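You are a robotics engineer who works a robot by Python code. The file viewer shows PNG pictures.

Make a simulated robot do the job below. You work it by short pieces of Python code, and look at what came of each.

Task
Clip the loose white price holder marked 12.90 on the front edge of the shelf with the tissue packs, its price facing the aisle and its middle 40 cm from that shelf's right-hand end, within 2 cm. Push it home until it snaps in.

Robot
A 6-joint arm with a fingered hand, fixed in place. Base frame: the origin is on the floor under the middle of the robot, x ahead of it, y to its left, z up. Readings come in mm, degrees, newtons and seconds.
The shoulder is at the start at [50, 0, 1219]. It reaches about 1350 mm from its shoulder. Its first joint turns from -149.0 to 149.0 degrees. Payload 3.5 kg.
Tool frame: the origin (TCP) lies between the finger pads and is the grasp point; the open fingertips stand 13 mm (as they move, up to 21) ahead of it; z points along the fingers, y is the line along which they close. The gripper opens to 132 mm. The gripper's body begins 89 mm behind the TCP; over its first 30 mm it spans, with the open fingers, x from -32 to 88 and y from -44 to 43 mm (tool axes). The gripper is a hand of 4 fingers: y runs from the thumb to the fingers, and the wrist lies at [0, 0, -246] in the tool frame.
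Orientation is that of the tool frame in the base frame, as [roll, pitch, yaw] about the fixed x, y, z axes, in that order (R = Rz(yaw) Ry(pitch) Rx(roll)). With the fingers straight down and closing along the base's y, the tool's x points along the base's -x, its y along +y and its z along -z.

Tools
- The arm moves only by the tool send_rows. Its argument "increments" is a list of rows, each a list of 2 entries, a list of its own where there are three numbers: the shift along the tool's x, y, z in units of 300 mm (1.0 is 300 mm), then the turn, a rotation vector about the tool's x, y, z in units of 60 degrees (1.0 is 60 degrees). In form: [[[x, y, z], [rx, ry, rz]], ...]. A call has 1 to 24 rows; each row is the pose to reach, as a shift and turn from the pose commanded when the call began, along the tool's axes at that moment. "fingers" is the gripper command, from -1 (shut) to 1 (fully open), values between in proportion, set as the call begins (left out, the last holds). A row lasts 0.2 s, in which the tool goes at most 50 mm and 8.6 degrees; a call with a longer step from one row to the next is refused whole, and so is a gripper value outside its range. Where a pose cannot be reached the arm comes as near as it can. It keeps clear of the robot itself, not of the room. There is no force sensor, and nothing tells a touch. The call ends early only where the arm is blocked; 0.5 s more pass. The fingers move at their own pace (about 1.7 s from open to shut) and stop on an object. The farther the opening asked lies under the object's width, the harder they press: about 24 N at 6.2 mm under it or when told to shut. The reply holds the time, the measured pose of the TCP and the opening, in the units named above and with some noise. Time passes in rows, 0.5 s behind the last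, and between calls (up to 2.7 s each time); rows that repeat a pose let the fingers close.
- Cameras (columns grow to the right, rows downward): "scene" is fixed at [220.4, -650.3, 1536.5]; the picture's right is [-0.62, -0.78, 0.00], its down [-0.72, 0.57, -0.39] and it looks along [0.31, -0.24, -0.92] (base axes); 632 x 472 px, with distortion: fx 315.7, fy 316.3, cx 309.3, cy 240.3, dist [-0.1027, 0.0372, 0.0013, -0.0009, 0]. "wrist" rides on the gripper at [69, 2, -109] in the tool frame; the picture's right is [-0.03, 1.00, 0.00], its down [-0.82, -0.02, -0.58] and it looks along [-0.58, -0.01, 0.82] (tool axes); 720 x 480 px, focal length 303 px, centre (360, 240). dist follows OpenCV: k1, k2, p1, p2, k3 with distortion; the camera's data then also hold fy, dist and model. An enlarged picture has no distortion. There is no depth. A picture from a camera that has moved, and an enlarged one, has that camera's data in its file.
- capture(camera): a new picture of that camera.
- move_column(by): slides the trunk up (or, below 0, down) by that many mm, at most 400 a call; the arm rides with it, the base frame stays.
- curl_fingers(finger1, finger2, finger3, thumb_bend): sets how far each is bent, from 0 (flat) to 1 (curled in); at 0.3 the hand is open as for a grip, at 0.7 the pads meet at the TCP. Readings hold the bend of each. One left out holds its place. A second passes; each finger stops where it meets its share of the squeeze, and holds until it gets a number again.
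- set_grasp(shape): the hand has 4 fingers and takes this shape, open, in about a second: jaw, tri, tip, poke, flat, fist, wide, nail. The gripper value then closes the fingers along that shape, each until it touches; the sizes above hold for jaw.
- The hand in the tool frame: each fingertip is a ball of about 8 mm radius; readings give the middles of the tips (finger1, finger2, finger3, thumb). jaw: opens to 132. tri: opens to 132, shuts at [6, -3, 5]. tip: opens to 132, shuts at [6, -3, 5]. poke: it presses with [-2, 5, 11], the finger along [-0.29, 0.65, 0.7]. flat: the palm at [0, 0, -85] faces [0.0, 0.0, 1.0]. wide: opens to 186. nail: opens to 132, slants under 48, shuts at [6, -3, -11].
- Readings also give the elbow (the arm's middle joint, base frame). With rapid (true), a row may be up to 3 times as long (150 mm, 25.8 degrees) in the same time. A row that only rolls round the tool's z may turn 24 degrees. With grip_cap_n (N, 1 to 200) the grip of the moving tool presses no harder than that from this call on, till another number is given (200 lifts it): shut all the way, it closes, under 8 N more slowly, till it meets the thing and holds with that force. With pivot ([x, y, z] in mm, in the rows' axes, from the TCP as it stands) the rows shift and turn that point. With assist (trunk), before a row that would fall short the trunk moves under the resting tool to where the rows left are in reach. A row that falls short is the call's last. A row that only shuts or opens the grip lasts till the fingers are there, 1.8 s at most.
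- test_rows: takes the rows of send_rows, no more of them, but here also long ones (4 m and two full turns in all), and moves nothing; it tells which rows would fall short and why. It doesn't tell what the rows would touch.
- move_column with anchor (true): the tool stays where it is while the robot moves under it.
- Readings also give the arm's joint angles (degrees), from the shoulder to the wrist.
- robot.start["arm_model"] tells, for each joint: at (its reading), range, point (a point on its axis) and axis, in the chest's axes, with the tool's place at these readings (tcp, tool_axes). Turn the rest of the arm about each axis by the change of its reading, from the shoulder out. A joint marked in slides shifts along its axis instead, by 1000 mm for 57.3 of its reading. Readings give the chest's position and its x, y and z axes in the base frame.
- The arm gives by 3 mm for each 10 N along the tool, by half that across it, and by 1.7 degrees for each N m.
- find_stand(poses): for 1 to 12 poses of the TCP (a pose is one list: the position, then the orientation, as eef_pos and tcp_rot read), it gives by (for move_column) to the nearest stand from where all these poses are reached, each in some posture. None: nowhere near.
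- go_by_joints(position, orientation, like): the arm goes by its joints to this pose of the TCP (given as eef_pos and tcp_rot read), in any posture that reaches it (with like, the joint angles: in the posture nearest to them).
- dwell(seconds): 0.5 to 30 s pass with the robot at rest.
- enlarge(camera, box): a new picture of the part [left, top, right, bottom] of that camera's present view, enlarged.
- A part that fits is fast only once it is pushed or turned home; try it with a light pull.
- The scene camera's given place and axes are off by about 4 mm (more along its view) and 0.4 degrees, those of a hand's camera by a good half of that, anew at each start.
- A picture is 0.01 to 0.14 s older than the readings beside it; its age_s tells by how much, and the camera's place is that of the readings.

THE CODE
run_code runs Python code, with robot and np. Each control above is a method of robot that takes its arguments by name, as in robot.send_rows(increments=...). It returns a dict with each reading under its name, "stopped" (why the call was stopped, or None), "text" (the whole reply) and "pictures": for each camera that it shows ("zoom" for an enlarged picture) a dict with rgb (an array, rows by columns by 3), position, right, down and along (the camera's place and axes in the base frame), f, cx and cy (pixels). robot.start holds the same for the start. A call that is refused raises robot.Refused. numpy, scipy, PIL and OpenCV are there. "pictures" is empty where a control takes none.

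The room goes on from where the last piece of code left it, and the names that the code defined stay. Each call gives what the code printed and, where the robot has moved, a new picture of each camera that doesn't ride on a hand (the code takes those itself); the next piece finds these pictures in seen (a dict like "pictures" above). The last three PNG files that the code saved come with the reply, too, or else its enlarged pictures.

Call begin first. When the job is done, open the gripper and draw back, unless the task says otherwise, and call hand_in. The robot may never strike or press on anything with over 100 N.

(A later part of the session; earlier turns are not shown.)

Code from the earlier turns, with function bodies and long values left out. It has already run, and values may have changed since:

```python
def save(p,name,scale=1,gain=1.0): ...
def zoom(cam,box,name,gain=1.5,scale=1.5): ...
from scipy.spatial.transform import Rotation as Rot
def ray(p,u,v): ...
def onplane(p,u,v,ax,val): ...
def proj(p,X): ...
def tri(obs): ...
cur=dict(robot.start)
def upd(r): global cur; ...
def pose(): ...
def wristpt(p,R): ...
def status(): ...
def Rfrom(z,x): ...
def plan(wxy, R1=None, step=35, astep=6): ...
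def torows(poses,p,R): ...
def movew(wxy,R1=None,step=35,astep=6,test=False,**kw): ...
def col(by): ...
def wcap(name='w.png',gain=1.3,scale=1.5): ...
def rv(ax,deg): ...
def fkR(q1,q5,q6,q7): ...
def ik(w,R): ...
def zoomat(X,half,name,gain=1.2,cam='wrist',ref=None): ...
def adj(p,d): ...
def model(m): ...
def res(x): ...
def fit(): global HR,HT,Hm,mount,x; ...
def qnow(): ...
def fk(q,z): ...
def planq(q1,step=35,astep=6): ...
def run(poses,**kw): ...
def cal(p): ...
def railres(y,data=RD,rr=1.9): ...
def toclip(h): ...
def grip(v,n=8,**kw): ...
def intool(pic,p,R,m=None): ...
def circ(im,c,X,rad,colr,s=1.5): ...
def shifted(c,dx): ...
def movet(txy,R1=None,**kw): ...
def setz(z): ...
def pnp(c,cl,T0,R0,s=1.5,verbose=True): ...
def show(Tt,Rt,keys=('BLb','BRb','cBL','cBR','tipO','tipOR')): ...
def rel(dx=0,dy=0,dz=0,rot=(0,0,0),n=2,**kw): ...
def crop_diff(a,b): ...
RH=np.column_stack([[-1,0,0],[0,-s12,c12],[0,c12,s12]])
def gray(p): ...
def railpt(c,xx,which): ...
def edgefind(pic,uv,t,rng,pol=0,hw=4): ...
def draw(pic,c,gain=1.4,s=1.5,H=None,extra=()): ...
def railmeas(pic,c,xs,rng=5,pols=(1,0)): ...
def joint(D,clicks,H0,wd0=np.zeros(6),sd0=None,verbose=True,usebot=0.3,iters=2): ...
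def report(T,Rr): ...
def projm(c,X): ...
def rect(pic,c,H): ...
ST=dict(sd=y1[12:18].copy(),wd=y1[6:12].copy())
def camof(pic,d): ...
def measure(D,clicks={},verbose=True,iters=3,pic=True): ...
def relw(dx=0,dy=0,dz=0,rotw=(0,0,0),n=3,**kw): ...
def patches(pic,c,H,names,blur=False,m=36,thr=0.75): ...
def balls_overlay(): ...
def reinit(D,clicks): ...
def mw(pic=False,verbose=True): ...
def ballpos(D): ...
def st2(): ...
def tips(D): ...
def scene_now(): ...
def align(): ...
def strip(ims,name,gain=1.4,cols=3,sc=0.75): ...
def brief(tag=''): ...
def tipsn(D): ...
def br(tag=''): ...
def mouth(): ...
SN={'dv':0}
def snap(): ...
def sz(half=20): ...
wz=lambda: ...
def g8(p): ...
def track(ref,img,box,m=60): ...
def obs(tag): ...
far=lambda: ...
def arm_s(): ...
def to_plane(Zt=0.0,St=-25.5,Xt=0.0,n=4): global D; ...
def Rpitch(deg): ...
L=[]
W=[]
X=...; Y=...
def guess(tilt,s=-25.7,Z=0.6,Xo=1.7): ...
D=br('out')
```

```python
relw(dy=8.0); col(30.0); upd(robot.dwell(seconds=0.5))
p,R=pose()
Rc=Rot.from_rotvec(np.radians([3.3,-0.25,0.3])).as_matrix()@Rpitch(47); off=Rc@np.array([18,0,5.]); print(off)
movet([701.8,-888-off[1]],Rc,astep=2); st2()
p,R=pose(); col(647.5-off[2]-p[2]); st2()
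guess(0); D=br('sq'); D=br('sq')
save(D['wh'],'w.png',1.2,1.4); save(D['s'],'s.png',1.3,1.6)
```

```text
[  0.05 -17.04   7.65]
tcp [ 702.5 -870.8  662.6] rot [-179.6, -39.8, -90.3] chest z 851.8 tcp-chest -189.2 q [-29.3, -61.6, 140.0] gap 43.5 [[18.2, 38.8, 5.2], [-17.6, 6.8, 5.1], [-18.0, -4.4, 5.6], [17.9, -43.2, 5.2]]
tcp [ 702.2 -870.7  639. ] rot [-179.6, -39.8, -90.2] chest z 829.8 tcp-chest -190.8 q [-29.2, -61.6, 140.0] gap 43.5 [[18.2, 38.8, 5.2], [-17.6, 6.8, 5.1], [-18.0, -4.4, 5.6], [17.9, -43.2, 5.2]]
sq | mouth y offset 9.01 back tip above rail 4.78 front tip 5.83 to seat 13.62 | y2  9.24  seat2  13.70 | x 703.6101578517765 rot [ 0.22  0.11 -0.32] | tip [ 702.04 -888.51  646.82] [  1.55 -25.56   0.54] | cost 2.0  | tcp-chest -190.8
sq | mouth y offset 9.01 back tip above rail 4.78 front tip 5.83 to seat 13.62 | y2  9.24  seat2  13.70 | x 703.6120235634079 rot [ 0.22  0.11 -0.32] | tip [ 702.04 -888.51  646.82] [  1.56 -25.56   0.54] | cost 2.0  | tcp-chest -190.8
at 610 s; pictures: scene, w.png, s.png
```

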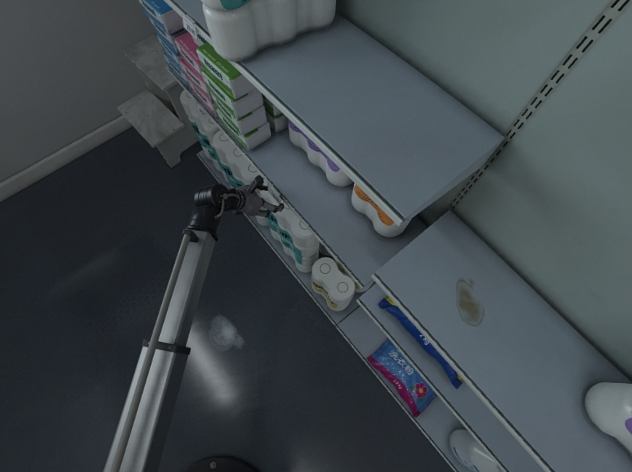

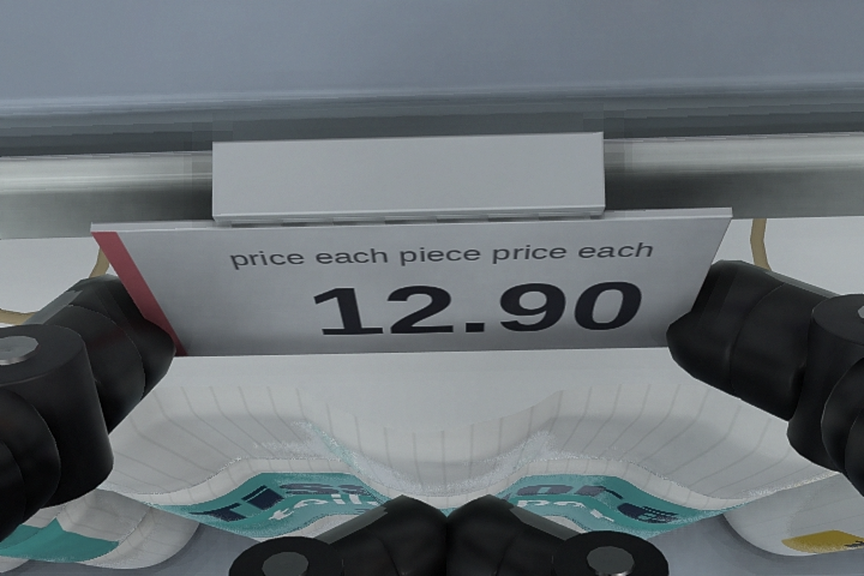

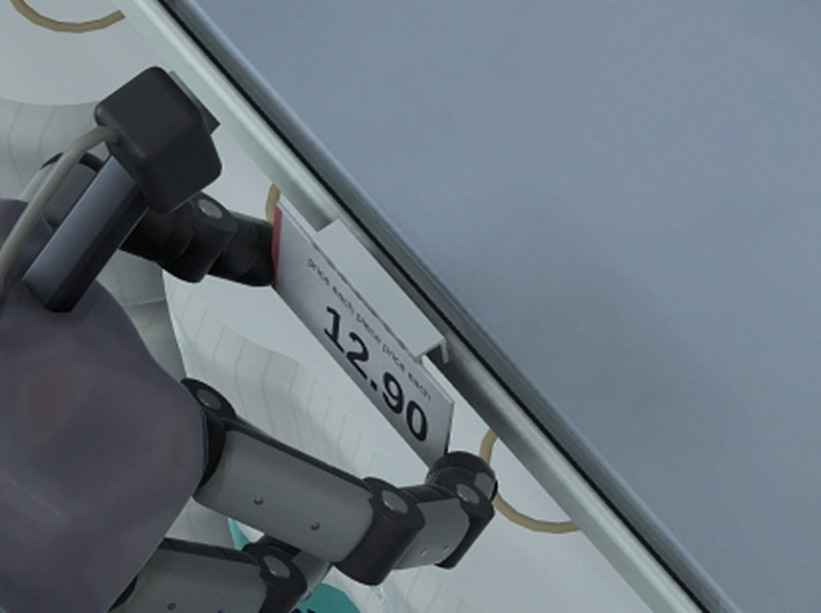

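```python
relw(dy=-5.0); D=br('y')
m,z,t=mouth(); col(-(z-9.9)); D=br('z')
for k in range(3):
    m,z,t=mouth()
    if abs(m+0.1)<0.3: break
    relw(dy=-(m+0.1)); D=br('y')
st2()
save(D['wh'],'w.png',1.2,1.4); save(D['s'],'s.png',1.3,1.6)
```

```text
y | mouth y offset 4.48 back tip above rail 5.68 front tip 6.71 to seat 14.51 | y2  4.71  seat2  14.59 | x 703.9782969815609 rot [ 0.06  0.11 -0.31] | tip [ 702.45 -893.11  647.68] [  1.51 -25.55   0.52] | cost 2.7  | tcp-chest -190.3
z | mouth y offset 4.00 back tip above rail -0.15 front tip 0.90 to seat 8.69 | y2  4.24  seat2  8.79 | x 704.2545551340281 rot [ 0.21  0.14 -0.33] | tip [ 702.78 -893.91  642.01] [  1.45 -25.36   0.19] | cost 2.2  | tcp-chest -188.3
y | mouth y offset 0.58 back tip above rail -0.08 front tip 0.99 to seat 8.77 | y2  0.75  seat2  8.98 | x 703.3126542726727 rot [ 0.38  0.28 -0.22] | tip [ 701.53 -896.81  642.04] [  1.68 -25.6    0.65] | cost 1.8  | tcp-chest -189.3
y | mouth y offset 0.33 back tip above rail -0.47 front tip 0.61 to seat 8.38 | y2  0.51  seat2  8.60 | x 703.422538106024 rot [ 0.48  0.29 -0.24] | tip [ 701.95 -897.38  641.78] [  1.37 -25.42   0.33] | cost 1.9  | tcp-chest -189.4
y | mouth y offset 0.42 back tip above rail -0.08 front tip 1.00 to seat 8.77 | y2  0.60  seat2  9.01 | x 703.3409812171792 rot [ 0.53  0.32 -0.25] | tip [ 701.95 -897.12  642.14] [  1.28 -25.51   0.47] | cost 2.1  | tcp-chest -189.5
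tcp [ 702.3 -879.3  634.5] rot [-179.6, -39.7, -90.2] chest z 824.0 tcp-chest -189.5 q [-28.9, -61.5, 139.6] gap 43.4 [[18.2, 38.8, 5.2], [-17.6, 6.8, 5.1], [-18.0, -4.4, 5.6], [18.4, -42.0, 5.4]]
at 614 s; pictures: scene, w.png, s.png
```

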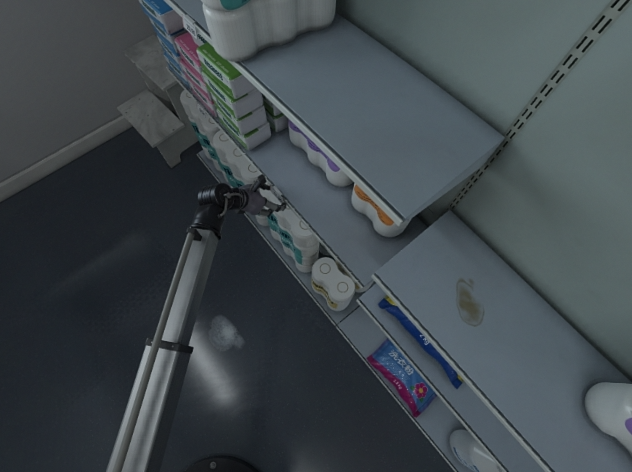

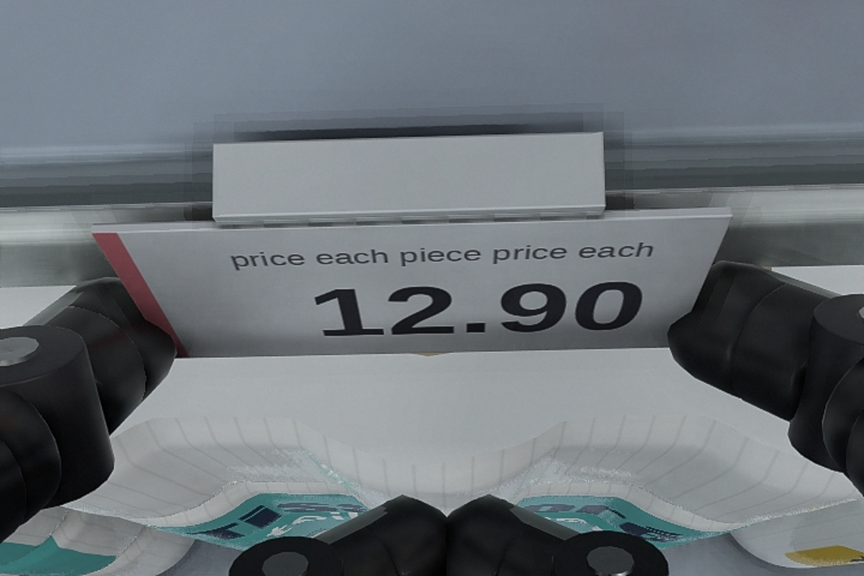

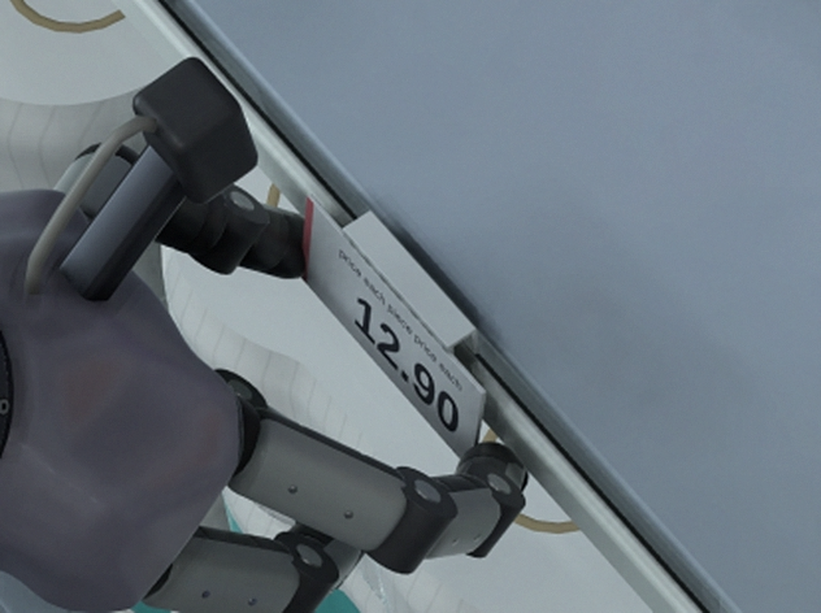

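```python
L=[];W=[]
for k in range(6):
    col(-1.8); D=br('dn%d'%k); L.append(D['s']); W.append(D['wh']); X,Y=tipsn(D); m,z,t=mouth()
    if Y[1]<-26.6 or z<0.0 or abs(t)>3: break
st2()
strip(L,'s.png',cols=3,sc=0.6); strip(W,'w.png',cols=3,sc=0.6)
```

```text
dn0 | mouth y offset -0.25 back tip above rail -1.27 front tip -0.20 to seat 7.58 | y2  0.01  seat2  7.83 | x 704.6174554584798 rot [ 0.44  0.34 -0.36] | tip [ 702.75 -898.02  640.9 ] [  1.75 -25.49   0.22] | cost 1.9  | tcp-chest -188.2
dn1 | mouth y offset -0.45 back tip above rail -3.07 front tip -2.01 to seat 5.77 | y2  -0.12 seat2  6.03 | x 704.5892311520054 rot [ 0.29  0.34 -0.45] | tip [ 702.97 -898.29  639.08] [  1.51 -25.47   0.16] | cost 1.8  | tcp-chest -189.3
dn2 | mouth y offset -0.59 back tip above rail -4.53 front tip -3.61 to seat 4.24 | y2  -0.31 seat2  4.48 | x 704.8755244401862 rot [-1.04  0.32 -0.37] | tip [ 703.22 -898.64  637.28] [  1.55 -25.54   0.37] | cost 2.1  | tcp-chest -188.0
dn3 | mouth y offset -0.68 back tip above rail -6.55 front tip -5.81 to seat 2.13 | y2  -0.45 seat2  2.30 | x 703.3430416816597 rot [-3.01  0.25 -0.31] | tip [ 701.69 -899.61  634.89] [  1.57 -25.42   0.14] | cost 2.2  | tcp-chest -189.0
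tcp [ 701.4 -882.6  628.7] rot [-179.6, -40.0, -90.1] chest z 817.7 tcp-chest -189.0 q [-29.1, -61.3, 139.6] gap 43.5 [[18.2, 38.8, 5.2], [-17.6, 6.8, 5.1], [-18.0, -4.4, 5.6], [18.4, -42.0, 5.4]]
at 616 s; pictures: scene, s.png, w.png
```

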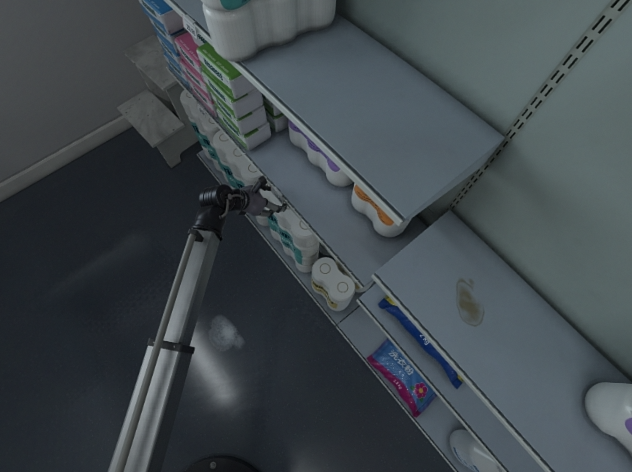

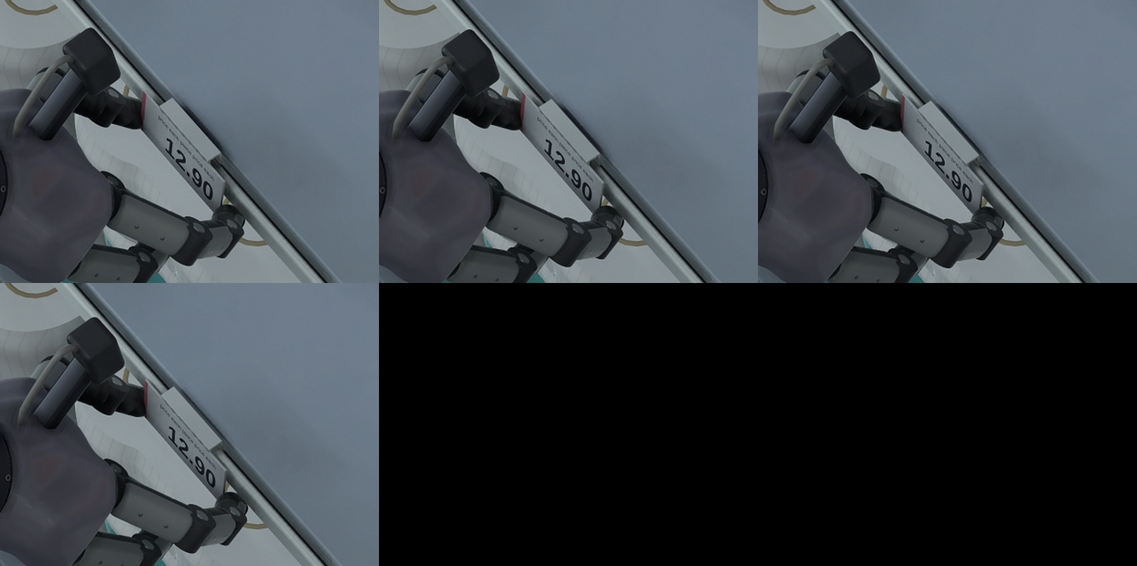

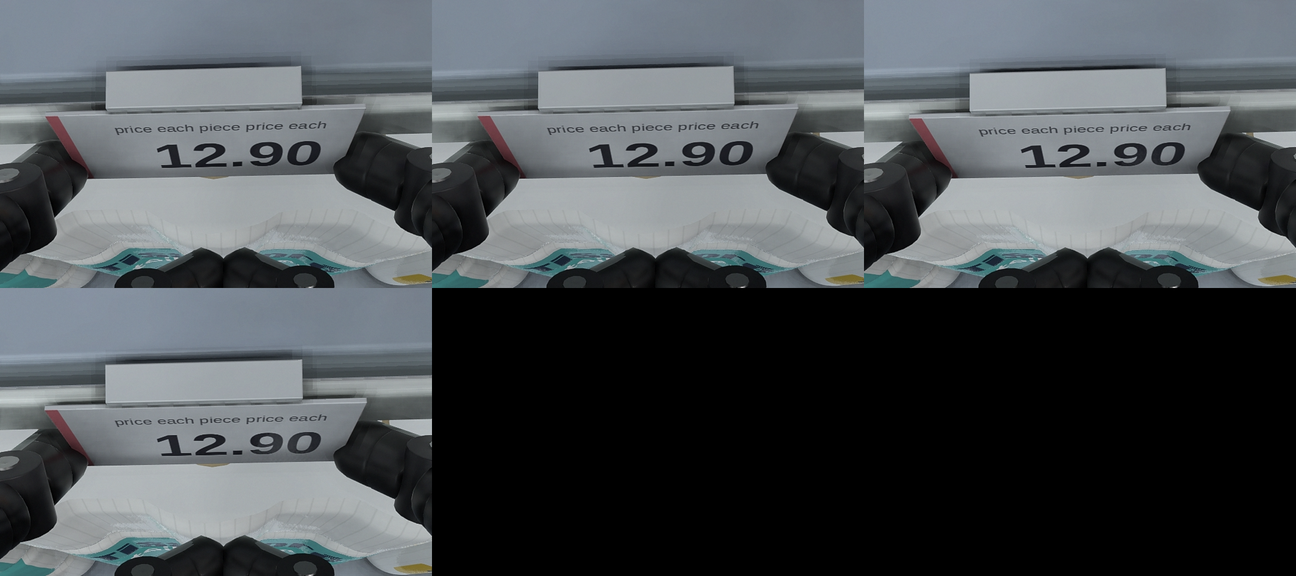

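```python
L=[];W=[]
relw(dy=1.6); D=br('y')
grip(-1,n=4,grip_cap_n=10); D=br('10N')
for k in range(4):
    col(-1.8); D=br('dn%d'%k); L.append(D['s']); W.append(D['wh']); X,Y=tipsn(D); m,z,t=mouth(); print(cur['chest axes'][2],cur['tcp_rot'])
    if Y[1]<-28 or abs(Y[2])>2: break
st2()
strip(L,'s.png',cols=2); strip(W,'w.png',cols=2)
```

```text
y | mouth y offset -0.67 back tip above rail -6.73 front tip -5.82 to seat 2.04 | y2  -0.38 seat2  2.25 | x 704.515518827558 rot [-1.15  0.29 -0.4 ] | tip [ 702.96 -898.87  635.07] [  1.46 -25.49   0.25] | cost 1.9  | tcp-chest -189.7
10N | mouth y offset -0.51 back tip above rail -6.55 front tip -5.62 to seat 2.23 | y2  -0.60 seat2  1.96 | x 704.1199116714023 rot [-0.97 -0.36  0.11] | tip [ 703.   -898.78  635.16] [  1.27 -25.39   0.35] | cost 2.2  | tcp-chest -189.8
dn0 | mouth y offset -0.60 back tip above rail -9.50 front tip -8.55 to seat -0.71 | y2  -0.67 seat2  -0.95 | x 703.8158907284004 rot [-0.85 -0.33  0.1 ] | tip [ 702.73 -898.9   632.27] [  1.22 -25.35   0.28] | cost 2.0  | tcp-chest -188.5
[0.0001, -0.0001, 1.0] [-179.6, -39.9, -90.2]
dn1 | mouth y offset -0.31 back tip above rail -9.39 front tip -8.50 to seat -0.63 | y2  -0.42 seat2  -0.74 | x 704.1646299213538 rot [-1.4  -0.15  0.15] | tip [ 702.73 -898.66  632.  ] [  1.48 -25.7    0.36] | cost 2.4  | tcp-chest -188.0
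[-0.0001, 0.0001, 1.0] [-179.7, -40.0, -90.2]
dn2 | mouth y offset -0.17 back tip above rail -9.54 front tip -8.71 to seat -0.82 | y2  -0.22 seat2  -0.77 | x 703.4913906436484 rot [-2.11  0.06  0.06] | tip [ 702.08 -898.59  630.57] [  1.38 -26.92   0.27] | cost 2.5  | tcp-chest -188.9
[-0.0002, 0.0002, 1.0] [-179.7, -40.1, -90.1]
dn3 | mouth y offset -0.21 back tip above rail -9.53 front tip -8.73 to seat -0.82 | y2  -0.22 seat2  -0.79 | x 703.8927324902277 rot [-2.38  0.05  0.02] | tip [ 702.45 -898.39  629.77] [  1.42 -27.69   0.45] | cost 2.3  | tcp-chest -187.9
[-0.0003, 0.0004, 1.0] [-179.7, -40.2, -90.1]
tcp [ 702.6 -881.   623.3] rot [-179.7, -40.2, -90.1] chest z 811.2 tcp-chest -187.9 q [-29.3, -61.2, 139.7] gap 42.1 [[18.2, 38.8, 5.2], [-17.6, 6.8, 5.1], [-18.0, -4.4, 5.6], [19.1, -42.2, 5.1]]
at 620 s; pictures: scene, s.png, w.png
```

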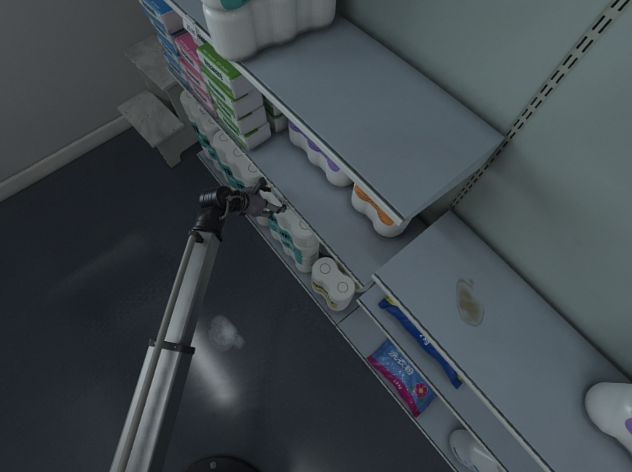

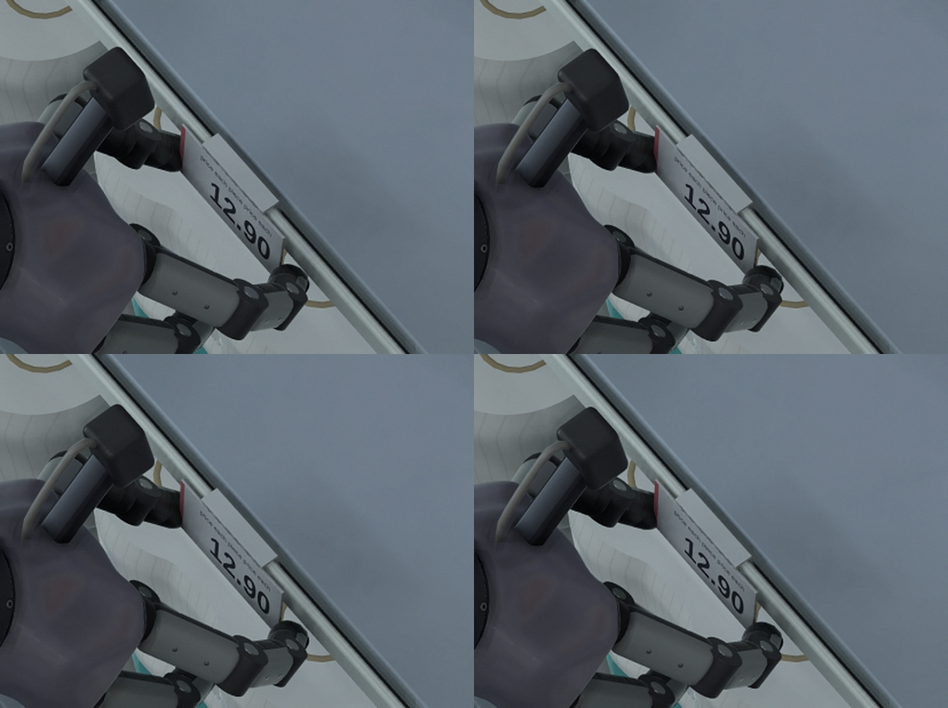

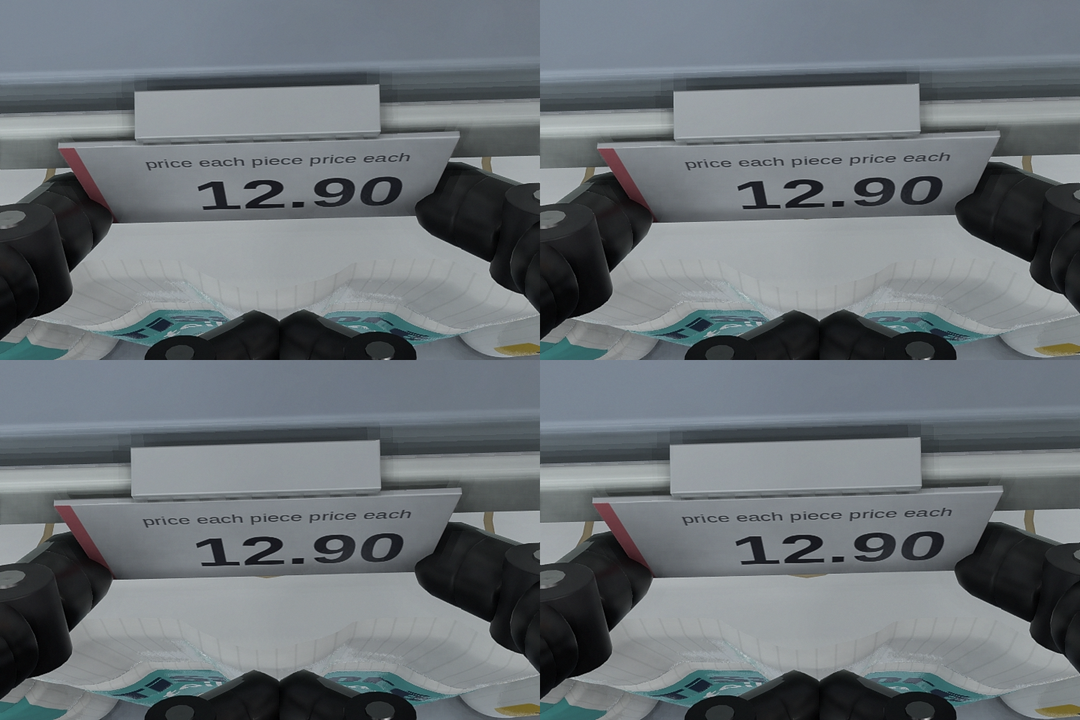

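```python
col(2.5); D=br('unload')
L=[];W=[]
def slide(dx,n):
    global D
    for k in range(n):
        T,Rr=ST['H']; relw(dx=dx,n=4); ST['H']=(T+np.array([dx,0,0]),Rr); D=br('x'); X,Y=tipsn(D); m,z,t=mouth()
        if abs(Y[0]-1.4)>1.5 or abs(Y[2])>2 or Y[1]<-28.5: print('caught?'); return False
        if abs(t)>2.5: relw(dy=-t*0.35)
    return True
ok=slide(4.5,4); L.append(D['s']); W.append(D['wh'])
if ok: ok=slide(-6,6); L.append(D['s']); W.append(D['wh'])
strip(L,'s.png',cols=2); strip(W,'w.png',cols=2)
```

```text
unload | mouth y offset -0.08 back tip above rail -9.46 front tip -8.61 to seat -0.73 | y2  -0.12 seat2  -0.74 | x 704.1484536736798 rot [-1.79 -0.02  0.05] | tip [ 702.62 -898.08  630.77] [  1.53 -26.88   0.58] | cost 2.1  | tcp-chest -189.0
x | mouth y offset -0.29 back tip above rail -9.48 front tip -8.68 to seat -0.77 | y2  -0.25 seat2  -0.93 | x 707.7824992904925 rot [-2.4  -0.21 -0.06] | tip [ 706.68 -898.68  631.05] [  1.2  -26.34   0.45] | cost 2.1  | tcp-chest -188.2
x | mouth y offset -0.05 back tip above rail -9.26 front tip -8.40 to seat -0.52 | y2  -0.01 seat2  -0.66 | x 713.5531171607279 rot [-1.75 -0.19 -0.06] | tip [ 712.44 -898.09  631.05] [  1.2  -26.73   0.52] | cost 2.8  | tcp-chest -188.7
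x | mouth y offset -0.00 back tip above rail -9.31 front tip -8.40 to seat -0.54 | y2  0.06  seat2  -0.67 | x 716.2003647596483 rot [-1.3  -0.17 -0.08] | tip [ 715.04 -897.78  631.01] [  1.25 -26.85   0.6 ] | cost 2.7  | tcp-chest -189.4
x | mouth y offset -0.16 back tip above rail -9.20 front tip -8.42 to seat -0.50 | y2  -0.18 seat2  -0.70 | x 721.2320510909218 rot [-2.54 -0.27  0.02] | tip [ 720.07 -898.48  630.85] [  1.28 -26.78   0.52] | cost 2.2  | tcp-chest -188.2
x | mouth y offset -0.05 back tip above rail -10.04 front tip -9.01 to seat -1.21 | y2  -0.10 seat2  -1.16 | x 717.4465193012616 rot [0.03 0.07 0.07] | tip [ 715.53 -897.    630.81] [  1.88 -26.82   1.07] | cost 2.1  | tcp-chest -188.3
x | mouth y offset -0.50 back tip above rail -9.51 front tip -8.60 to seat -0.74 | y2  0.06  seat2  -0.69 | x 710.9928703631749 rot [-1.2   0.07 -0.77] | tip [ 708.44 -896.39  630.95] [  2.62 -27.12   2.15] | cost 2.3  | tcp-chest -188.8
caught?
at 628 s; pictures: scene, s.png, w.png
```

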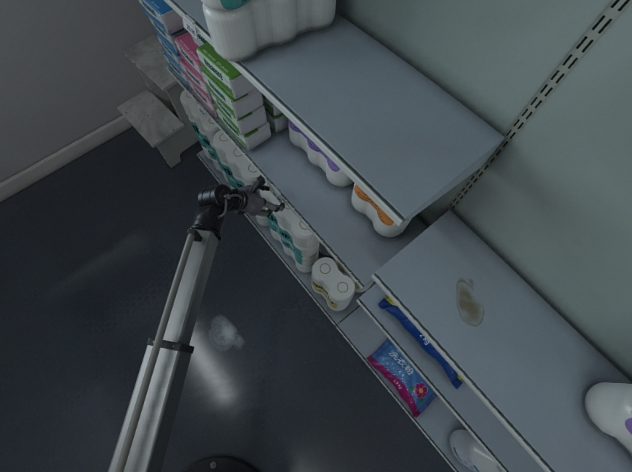

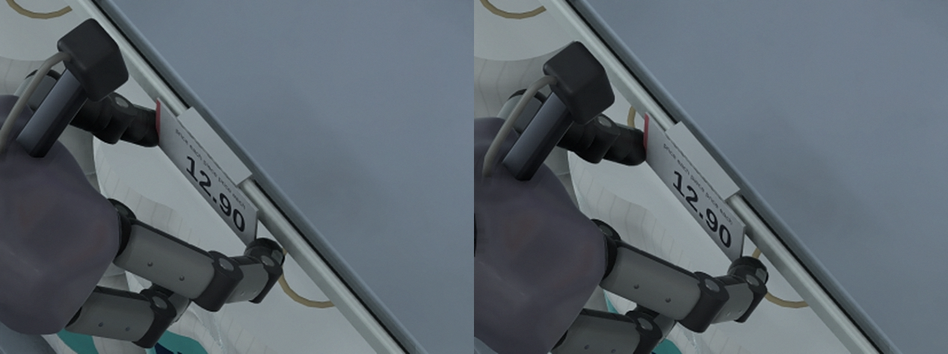

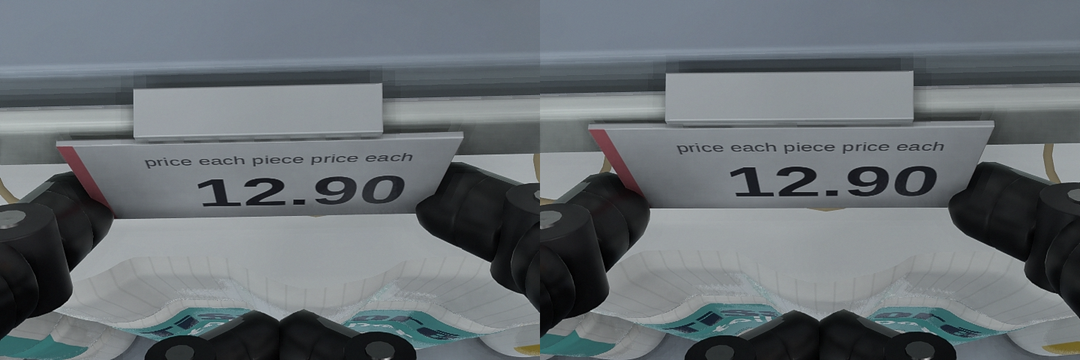

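```python
grip(0.33,n=7); D=br('open'); D=br('open'); st2()
save(D['wh'],'w.png',1.2,1.4); save(D['s'],'s.png',1.3,1.6)
```

```text
open | mouth y offset -0.58 back tip above rail -9.34 front tip -8.76 to seat -0.76 | y2  -0.53 seat2  -0.69 | x 711.244070713246 rot [-4.61  0.1  -0.07] | tip [ 707.51 -896.88  630.4 ] [  3.7  -27.14   3.17] | cost 2.3  | tcp-chest -188.9
open | mouth y offset -0.58 back tip above rail -9.35 front tip -8.77 to seat -0.77 | y2  -0.53 seat2  -0.70 | x 711.23996527421 rot [-4.6   0.1  -0.07] | tip [ 707.51 -896.9   630.4 ] [  3.69 -27.12   3.15] | cost 2.2  | tcp-chest -188.9
tcp [ 707.8 -878.3  623.7] rot [-179.7, -39.9, -89.9] chest z 812.6 tcp-chest -188.9 q [-28.8, -61.4, 139.5] gap 87.9 [[17.9, 51.6, 5.5], [-16.9, 51.6, 4.8], [-18.0, -52.6, 5.6], [19.2, -51.4, 4.6]]
at 630 s; pictures: scene, w.png, s.png
```

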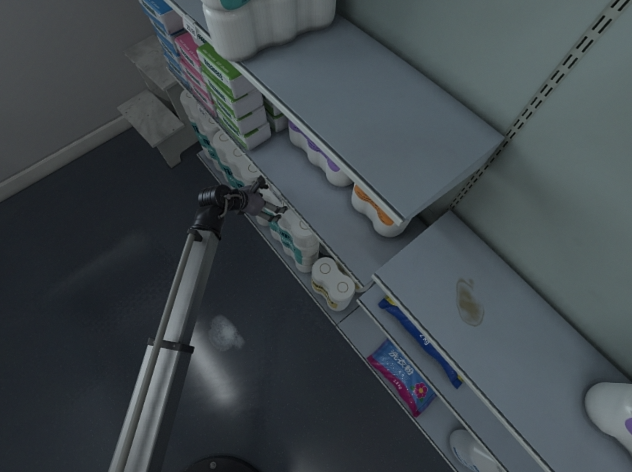

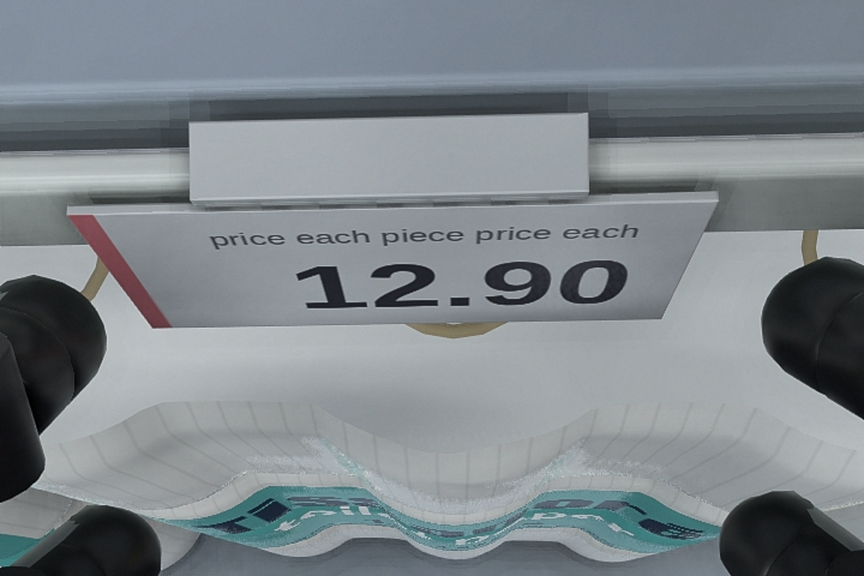

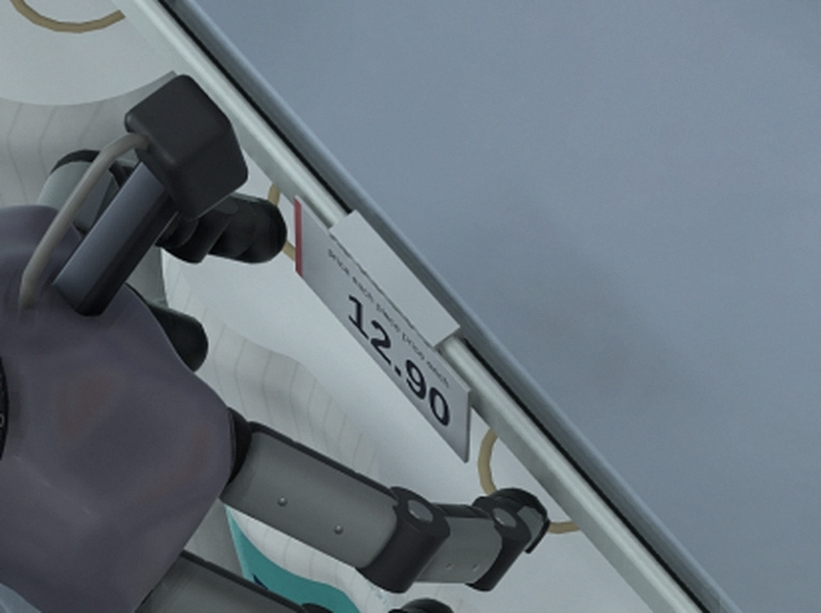

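```python
to_plane(-0.2,-25.8,1.2)
grip(-1,n=16,grip_cap_n=5); D=br('pinch'); relw(dy=1.0); D=br('y')
def slide(dx,n):
    global D
    for k in range(n):
        T,Rr=ST['H']; X,Y=tipsn(D); relw(dx=dx,dy=float(np.clip(-898.9-X[1],-1,1))*0.7,n=4); ST['H']=(T+np.array([dx,0,0]),Rr); D=br('x'); X,Y=tipsn(D); m,z,t=mouth()
        if abs(Y[0]-1.4)>2 or abs(Y[2])>2 or Y[1]<-28.5: print('caught?'); return False
    return True
ok=slide(-5.5,5); L=[D['s']]; W=[D['wh']]
if ok:
    ok=slide((703.3-ST['H'][0][0])/3,3); L.append(D['s']); W.append(D['wh'])
strip(L,'s.png',cols=2); strip(W,'w.png',cols=2)
```

```text
adj | mouth y offset -0.60 back tip above rail -9.46 front tip -8.88 to seat -0.88 | y2  -0.56 seat2  -0.85 | x 713.129740126469 rot [-4.53  0.04 -0.04] | tip [ 712.87 -899.91  631.63] [  0.24 -25.39   0.35] | cost 2.2  | tcp-chest -189.1
adj | mouth y offset -0.61 back tip above rail -9.49 front tip -8.91 to seat -0.91 | y2  -0.57 seat2  -0.87 | x 711.509229502657 rot [-4.54  0.05 -0.05] | tip [ 709.52 -900.2   631.79] [  1.97 -25.17   0.1 ] | cost 2.0  | tcp-chest -190.3
pinch | mouth y offset -0.56 back tip above rail -9.85 front tip -8.82 to seat -1.02 | y2  0.09  seat2  -0.69 | x 711.1940045902344 rot [ 0.02  0.46 -0.89] | tip [ 709.47 -900.29  631.79] [  1.57 -25.54  -1.88] | cost 2.1  | tcp-chest -190.3
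y | mouth y offset -0.55 back tip above rail -9.85 front tip -8.81 to seat -1.02 | y2  0.10  seat2  -0.68 | x 711.1909991640144 rot [ 0.03  0.46 -0.89] | tip [ 709.48 -900.31  631.8 ] [  1.57 -25.53  -1.91] | cost 2.1  | tcp-chest -190.3
x | mouth y offset -0.25 back tip above rail -10.00 front tip -8.72 to seat -1.05 | y2  0.03  seat2  -0.70 | x 706.4821035181008 rot [ 2.56  0.48 -0.39] | tip [ 704.35 -899.36  631.89] [  1.95 -25.82  -1.92] | cost 2.0  | tcp-chest -189.8
x | mouth y offset 0.04 back tip above rail -9.82 front tip -8.38 to seat -0.81 | y2  0.06  seat2  -0.10 | x 702.433387626108 rot [ 4.22  0.97 -0.06] | tip [ 699.06 -897.91  632.1 ] [  2.94 -26.54  -1.31] | cost 2.2  | tcp-chest -189.3
x | mouth y offset -0.60 back tip above rail -10.33 front tip -9.28 to seat -1.50 | y2  -0.01 seat2  0.24 | x 701.1942490887632 rot [ 0.27  2.37 -0.82] | tip [ 695.69 -899.54  631.49] [  4.48 -26.42  -1.36] | cost 2.3  | tcp-chest -189.4
caught?
at 641 s; pictures: scene, s.png, w.png
```

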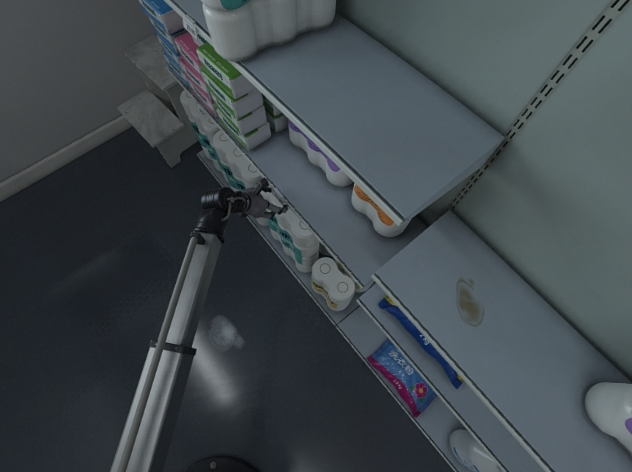

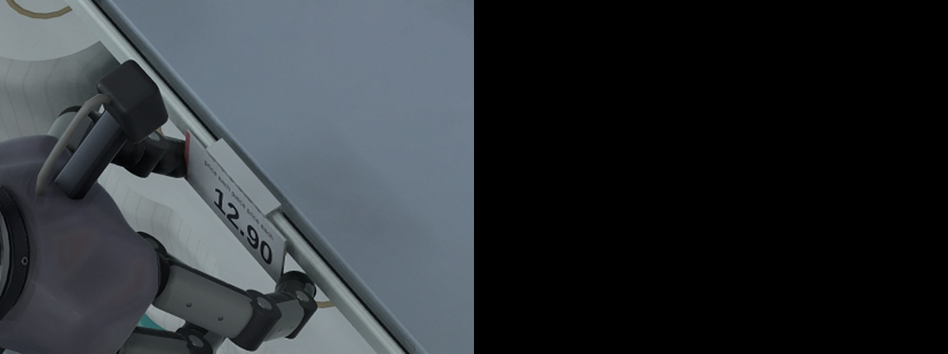

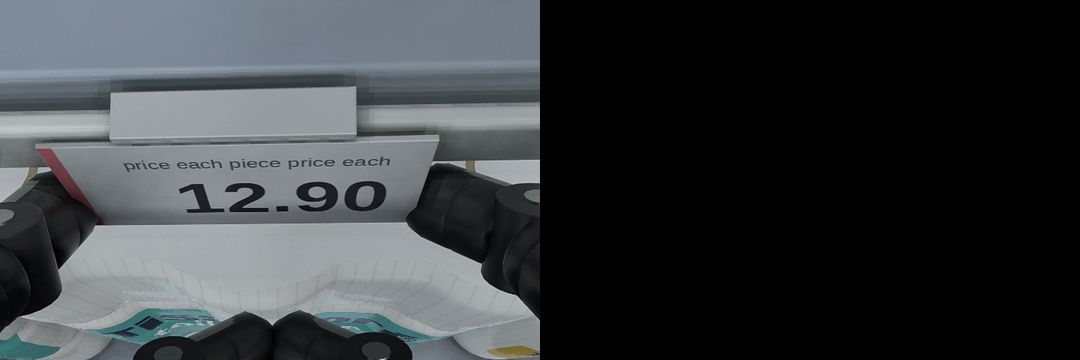

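```python
grip(0.33,n=8); ST['H']=(np.array([701.5,-903.8,657.5]),Rot.from_rotvec([np.radians(-3),0,0]).as_matrix()@RH); D=br('open'); D=br('open'); st2()
save(D['wh'],'w.png',1.2,1.4); save(D['s'],'s.png',1.3,1.6)
```

```text
open | mouth y offset -0.57 back tip above rail -10.15 front tip -9.12 to seat -1.32 | y2  -0.09 seat2  0.09 | x 701.3366569389127 rot [ 0.01  1.92 -0.64] | tip [ 694.04 -899.49  631.6 ] [  6.48 -26.35  -1.18] | cost 2.0  | tcp-chest -189.2
open | mouth y offset -0.57 back tip above rail -10.15 front tip -9.12 to seat -1.32 | y2  -0.09 seat2  0.09 | x 701.3376661438762 rot [ 0.01  1.92 -0.64] | tip [ 694.04 -899.49  631.6 ] [  6.47 -26.35  -1.18] | cost 2.0  | tcp-chest -189.2
tcp [ 693.6 -880.5  625.1] rot [-179.6, -39.8, -89.8] chest z 814.3 tcp-chest -189.2 q [-28.5, -61.0, 138.7] gap 89.1 [[18.6, 52.6, 5.3], [-18.4, 51.7, 6.2], [-18.9, -50.7, 6.1], [17.5, -52.0, 4.5]]
at 644 s; pictures: scene, w.png, s.png
```

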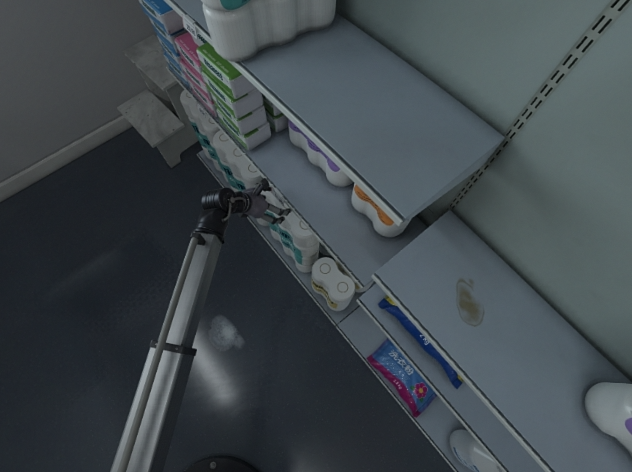

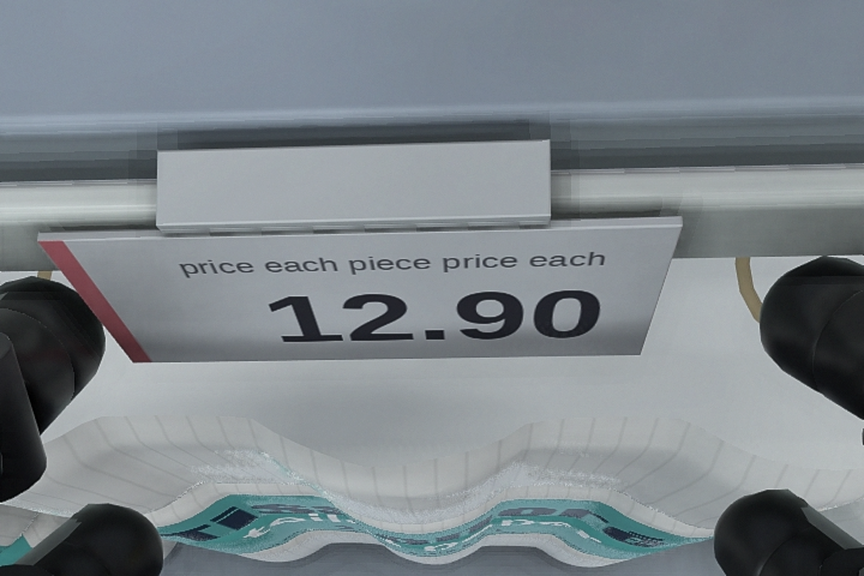

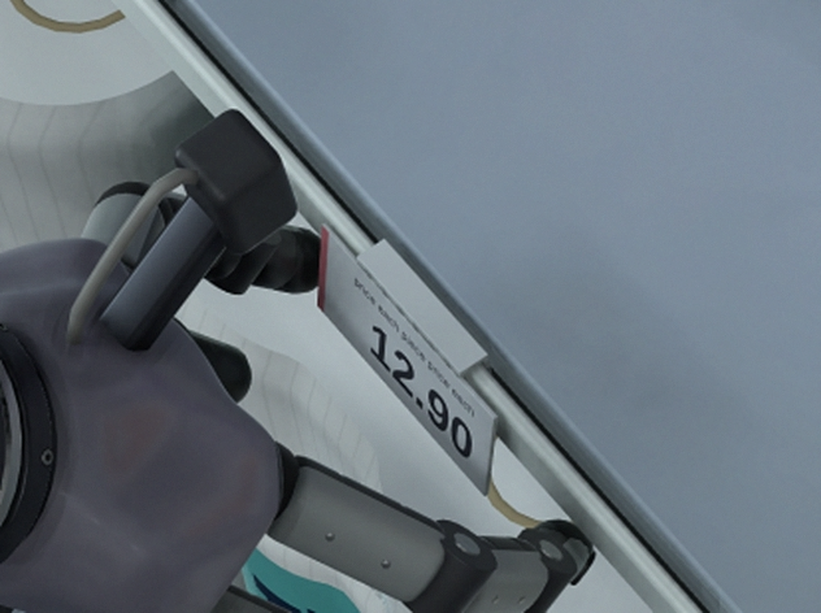

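```python
relw(dx=4.0,dy=4.0); relw(dy=22,dx=2); col(20)
Rc=Rpitch(30); off=Rc@np.array([18,0,5.])
movet([701,-868-off[1]],Rc,astep=4); st2()
p,R=pose(); col(637-off[2]-p[2]); movet([701,-888-off[1]],Rc); st2()
SN['dv']=0
D=br('look'); D=br('look')
save(D['wh'],'w.png',1.4,1.4); save(D['s'],'s.png',1.5,1.6)
```

```text
tcp [ 699.6 -854.3  709.4] rot [179.9, -59.6, -90.3] chest z 834.4 tcp-chest -125.0 q [-50.8, -52.9, 153.8] gap 89.1 [[18.6, 52.6, 5.3], [-18.4, 51.7, 6.2], [-18.9, -50.7, 6.1], [17.5, -52.0, 4.5]]
tcp [ 700.6 -875.8  624.7] rot [-179.8, -59.9, -90.3] chest z 749.0 tcp-chest -124.3 q [-50.5, -52.1, 153.2] gap 89.1 [[18.6, 52.6, 5.3], [-18.4, 51.7, 6.2], [-18.9, -50.7, 6.1], [17.5, -52.0, 4.5]]
look | mouth y offset -0.17 back tip above rail -9.00 front tip -7.98 to seat -0.18 | y2  0.25  seat2  1.09 | x 701.1417564003469 rot [-0.12  1.74 -0.57] | tip [ 700.55 -889.23  637.52] [  0.1  -23.43   9.65] | cost 1.4  | tcp-chest -124.3
look | mouth y offset -0.17 back tip above rail -9.00 front tip -7.99 to seat -0.18 | y2  0.25  seat2  1.09 | x 701.1455292914188 rot [-0.12  1.74 -0.57] | tip [ 700.55 -889.24  637.52] [  0.1  -23.43   9.65] | cost 1.4  | tcp-chest -124.3
at 651 s; pictures: scene, w.png, s.png
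```

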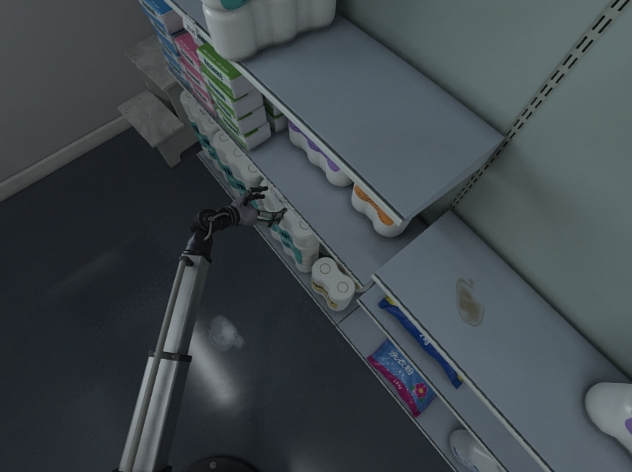

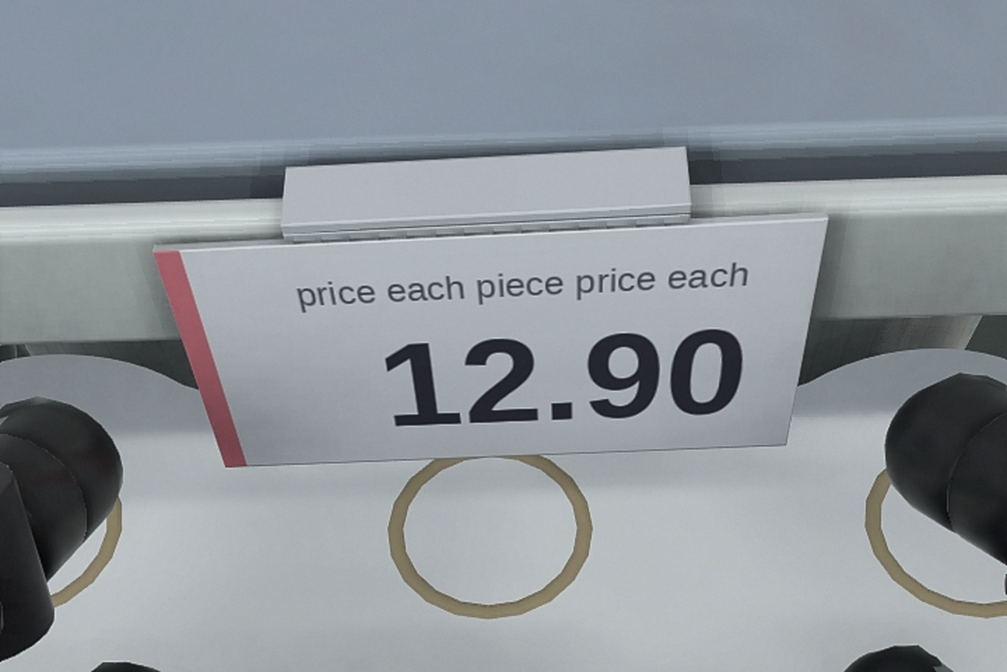

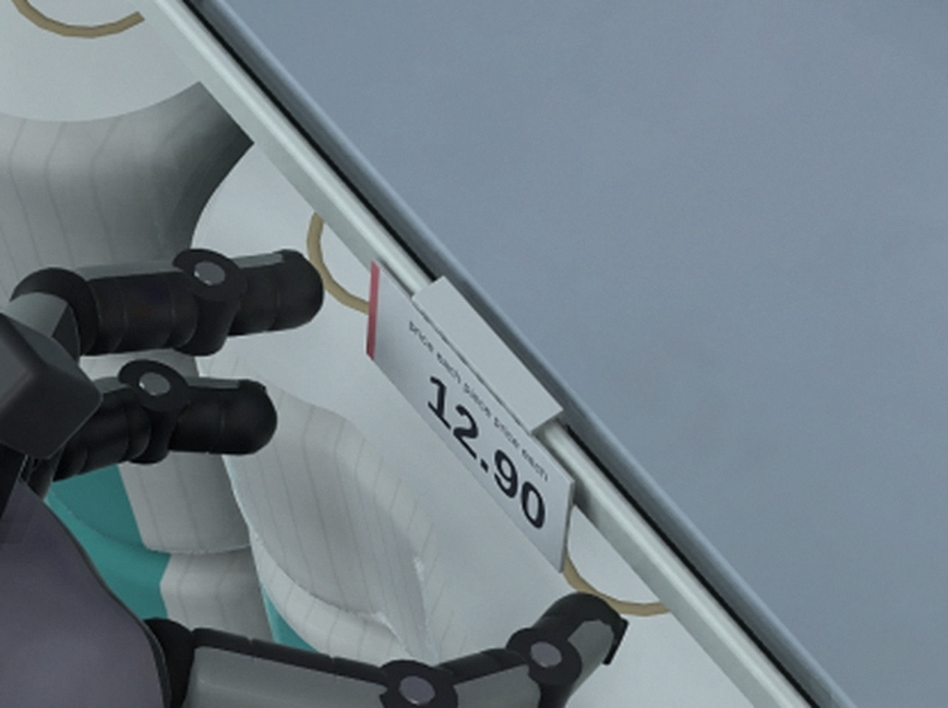

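```python
relw(dy=-5.5); col(-4); D=br('in')
to_plane(1.5,-25.5,1.0)
L=[D['s']]; W=[D['wh']]
grip(-1,n=20,grip_cap_n=2); D=br('pinch2N'); st2(); L.append(D['s']); W.append(D['wh'])
strip(L,'s.png',cols=2); strip(W,'w.png',cols=2)
```

```text
in | mouth y offset -0.17 back tip above rail -9.00 front tip -7.98 to seat -0.18 | y2  0.25  seat2  1.10 | x 701.0359273192394 rot [-0.13  1.75 -0.58] | tip [ 701.75 -894.12  633.69] [ -1.37 -26.13   4.1 ] | cost 1.4  | tcp-chest -125.3
adj | mouth y offset -0.22 back tip above rail -9.06 front tip -8.03 to seat -0.23 | y2  0.23  seat2  1.08 | x 699.9817074414066 rot [-0.04  1.79 -0.62] | tip [ 697.97 -897.04  633.18] [  1.29 -26.09   1.11] | cost 1.6  | tcp-chest -123.0
pinch2N | mouth y offset -0.22 back tip above rail -8.73 front tip -7.70 to seat 0.10 | y2  0.25  seat2  1.18 | x 699.9216788197888 rot [ 0.04  1.48 -0.65] | tip [ 697.87 -896.93  633.2 ] [  1.47 -26.31   1.14] | cost 1.4  | tcp-chest -123.0
tcp [ 699.2 -881.8  620.9] rot [-179.9, -60.1, -90.3] chest z 743.9 tcp-chest -123.0 q [-50.5, -51.8, 153.0] gap 45.6 [[17.9, 39.6, 5.9], [-18.3, 5.7, 4.7], [-18.5, -8.0, 4.4], [17.9, -43.0, 6.6]]
at 658 s; pictures: scene, s.png, w.png
```

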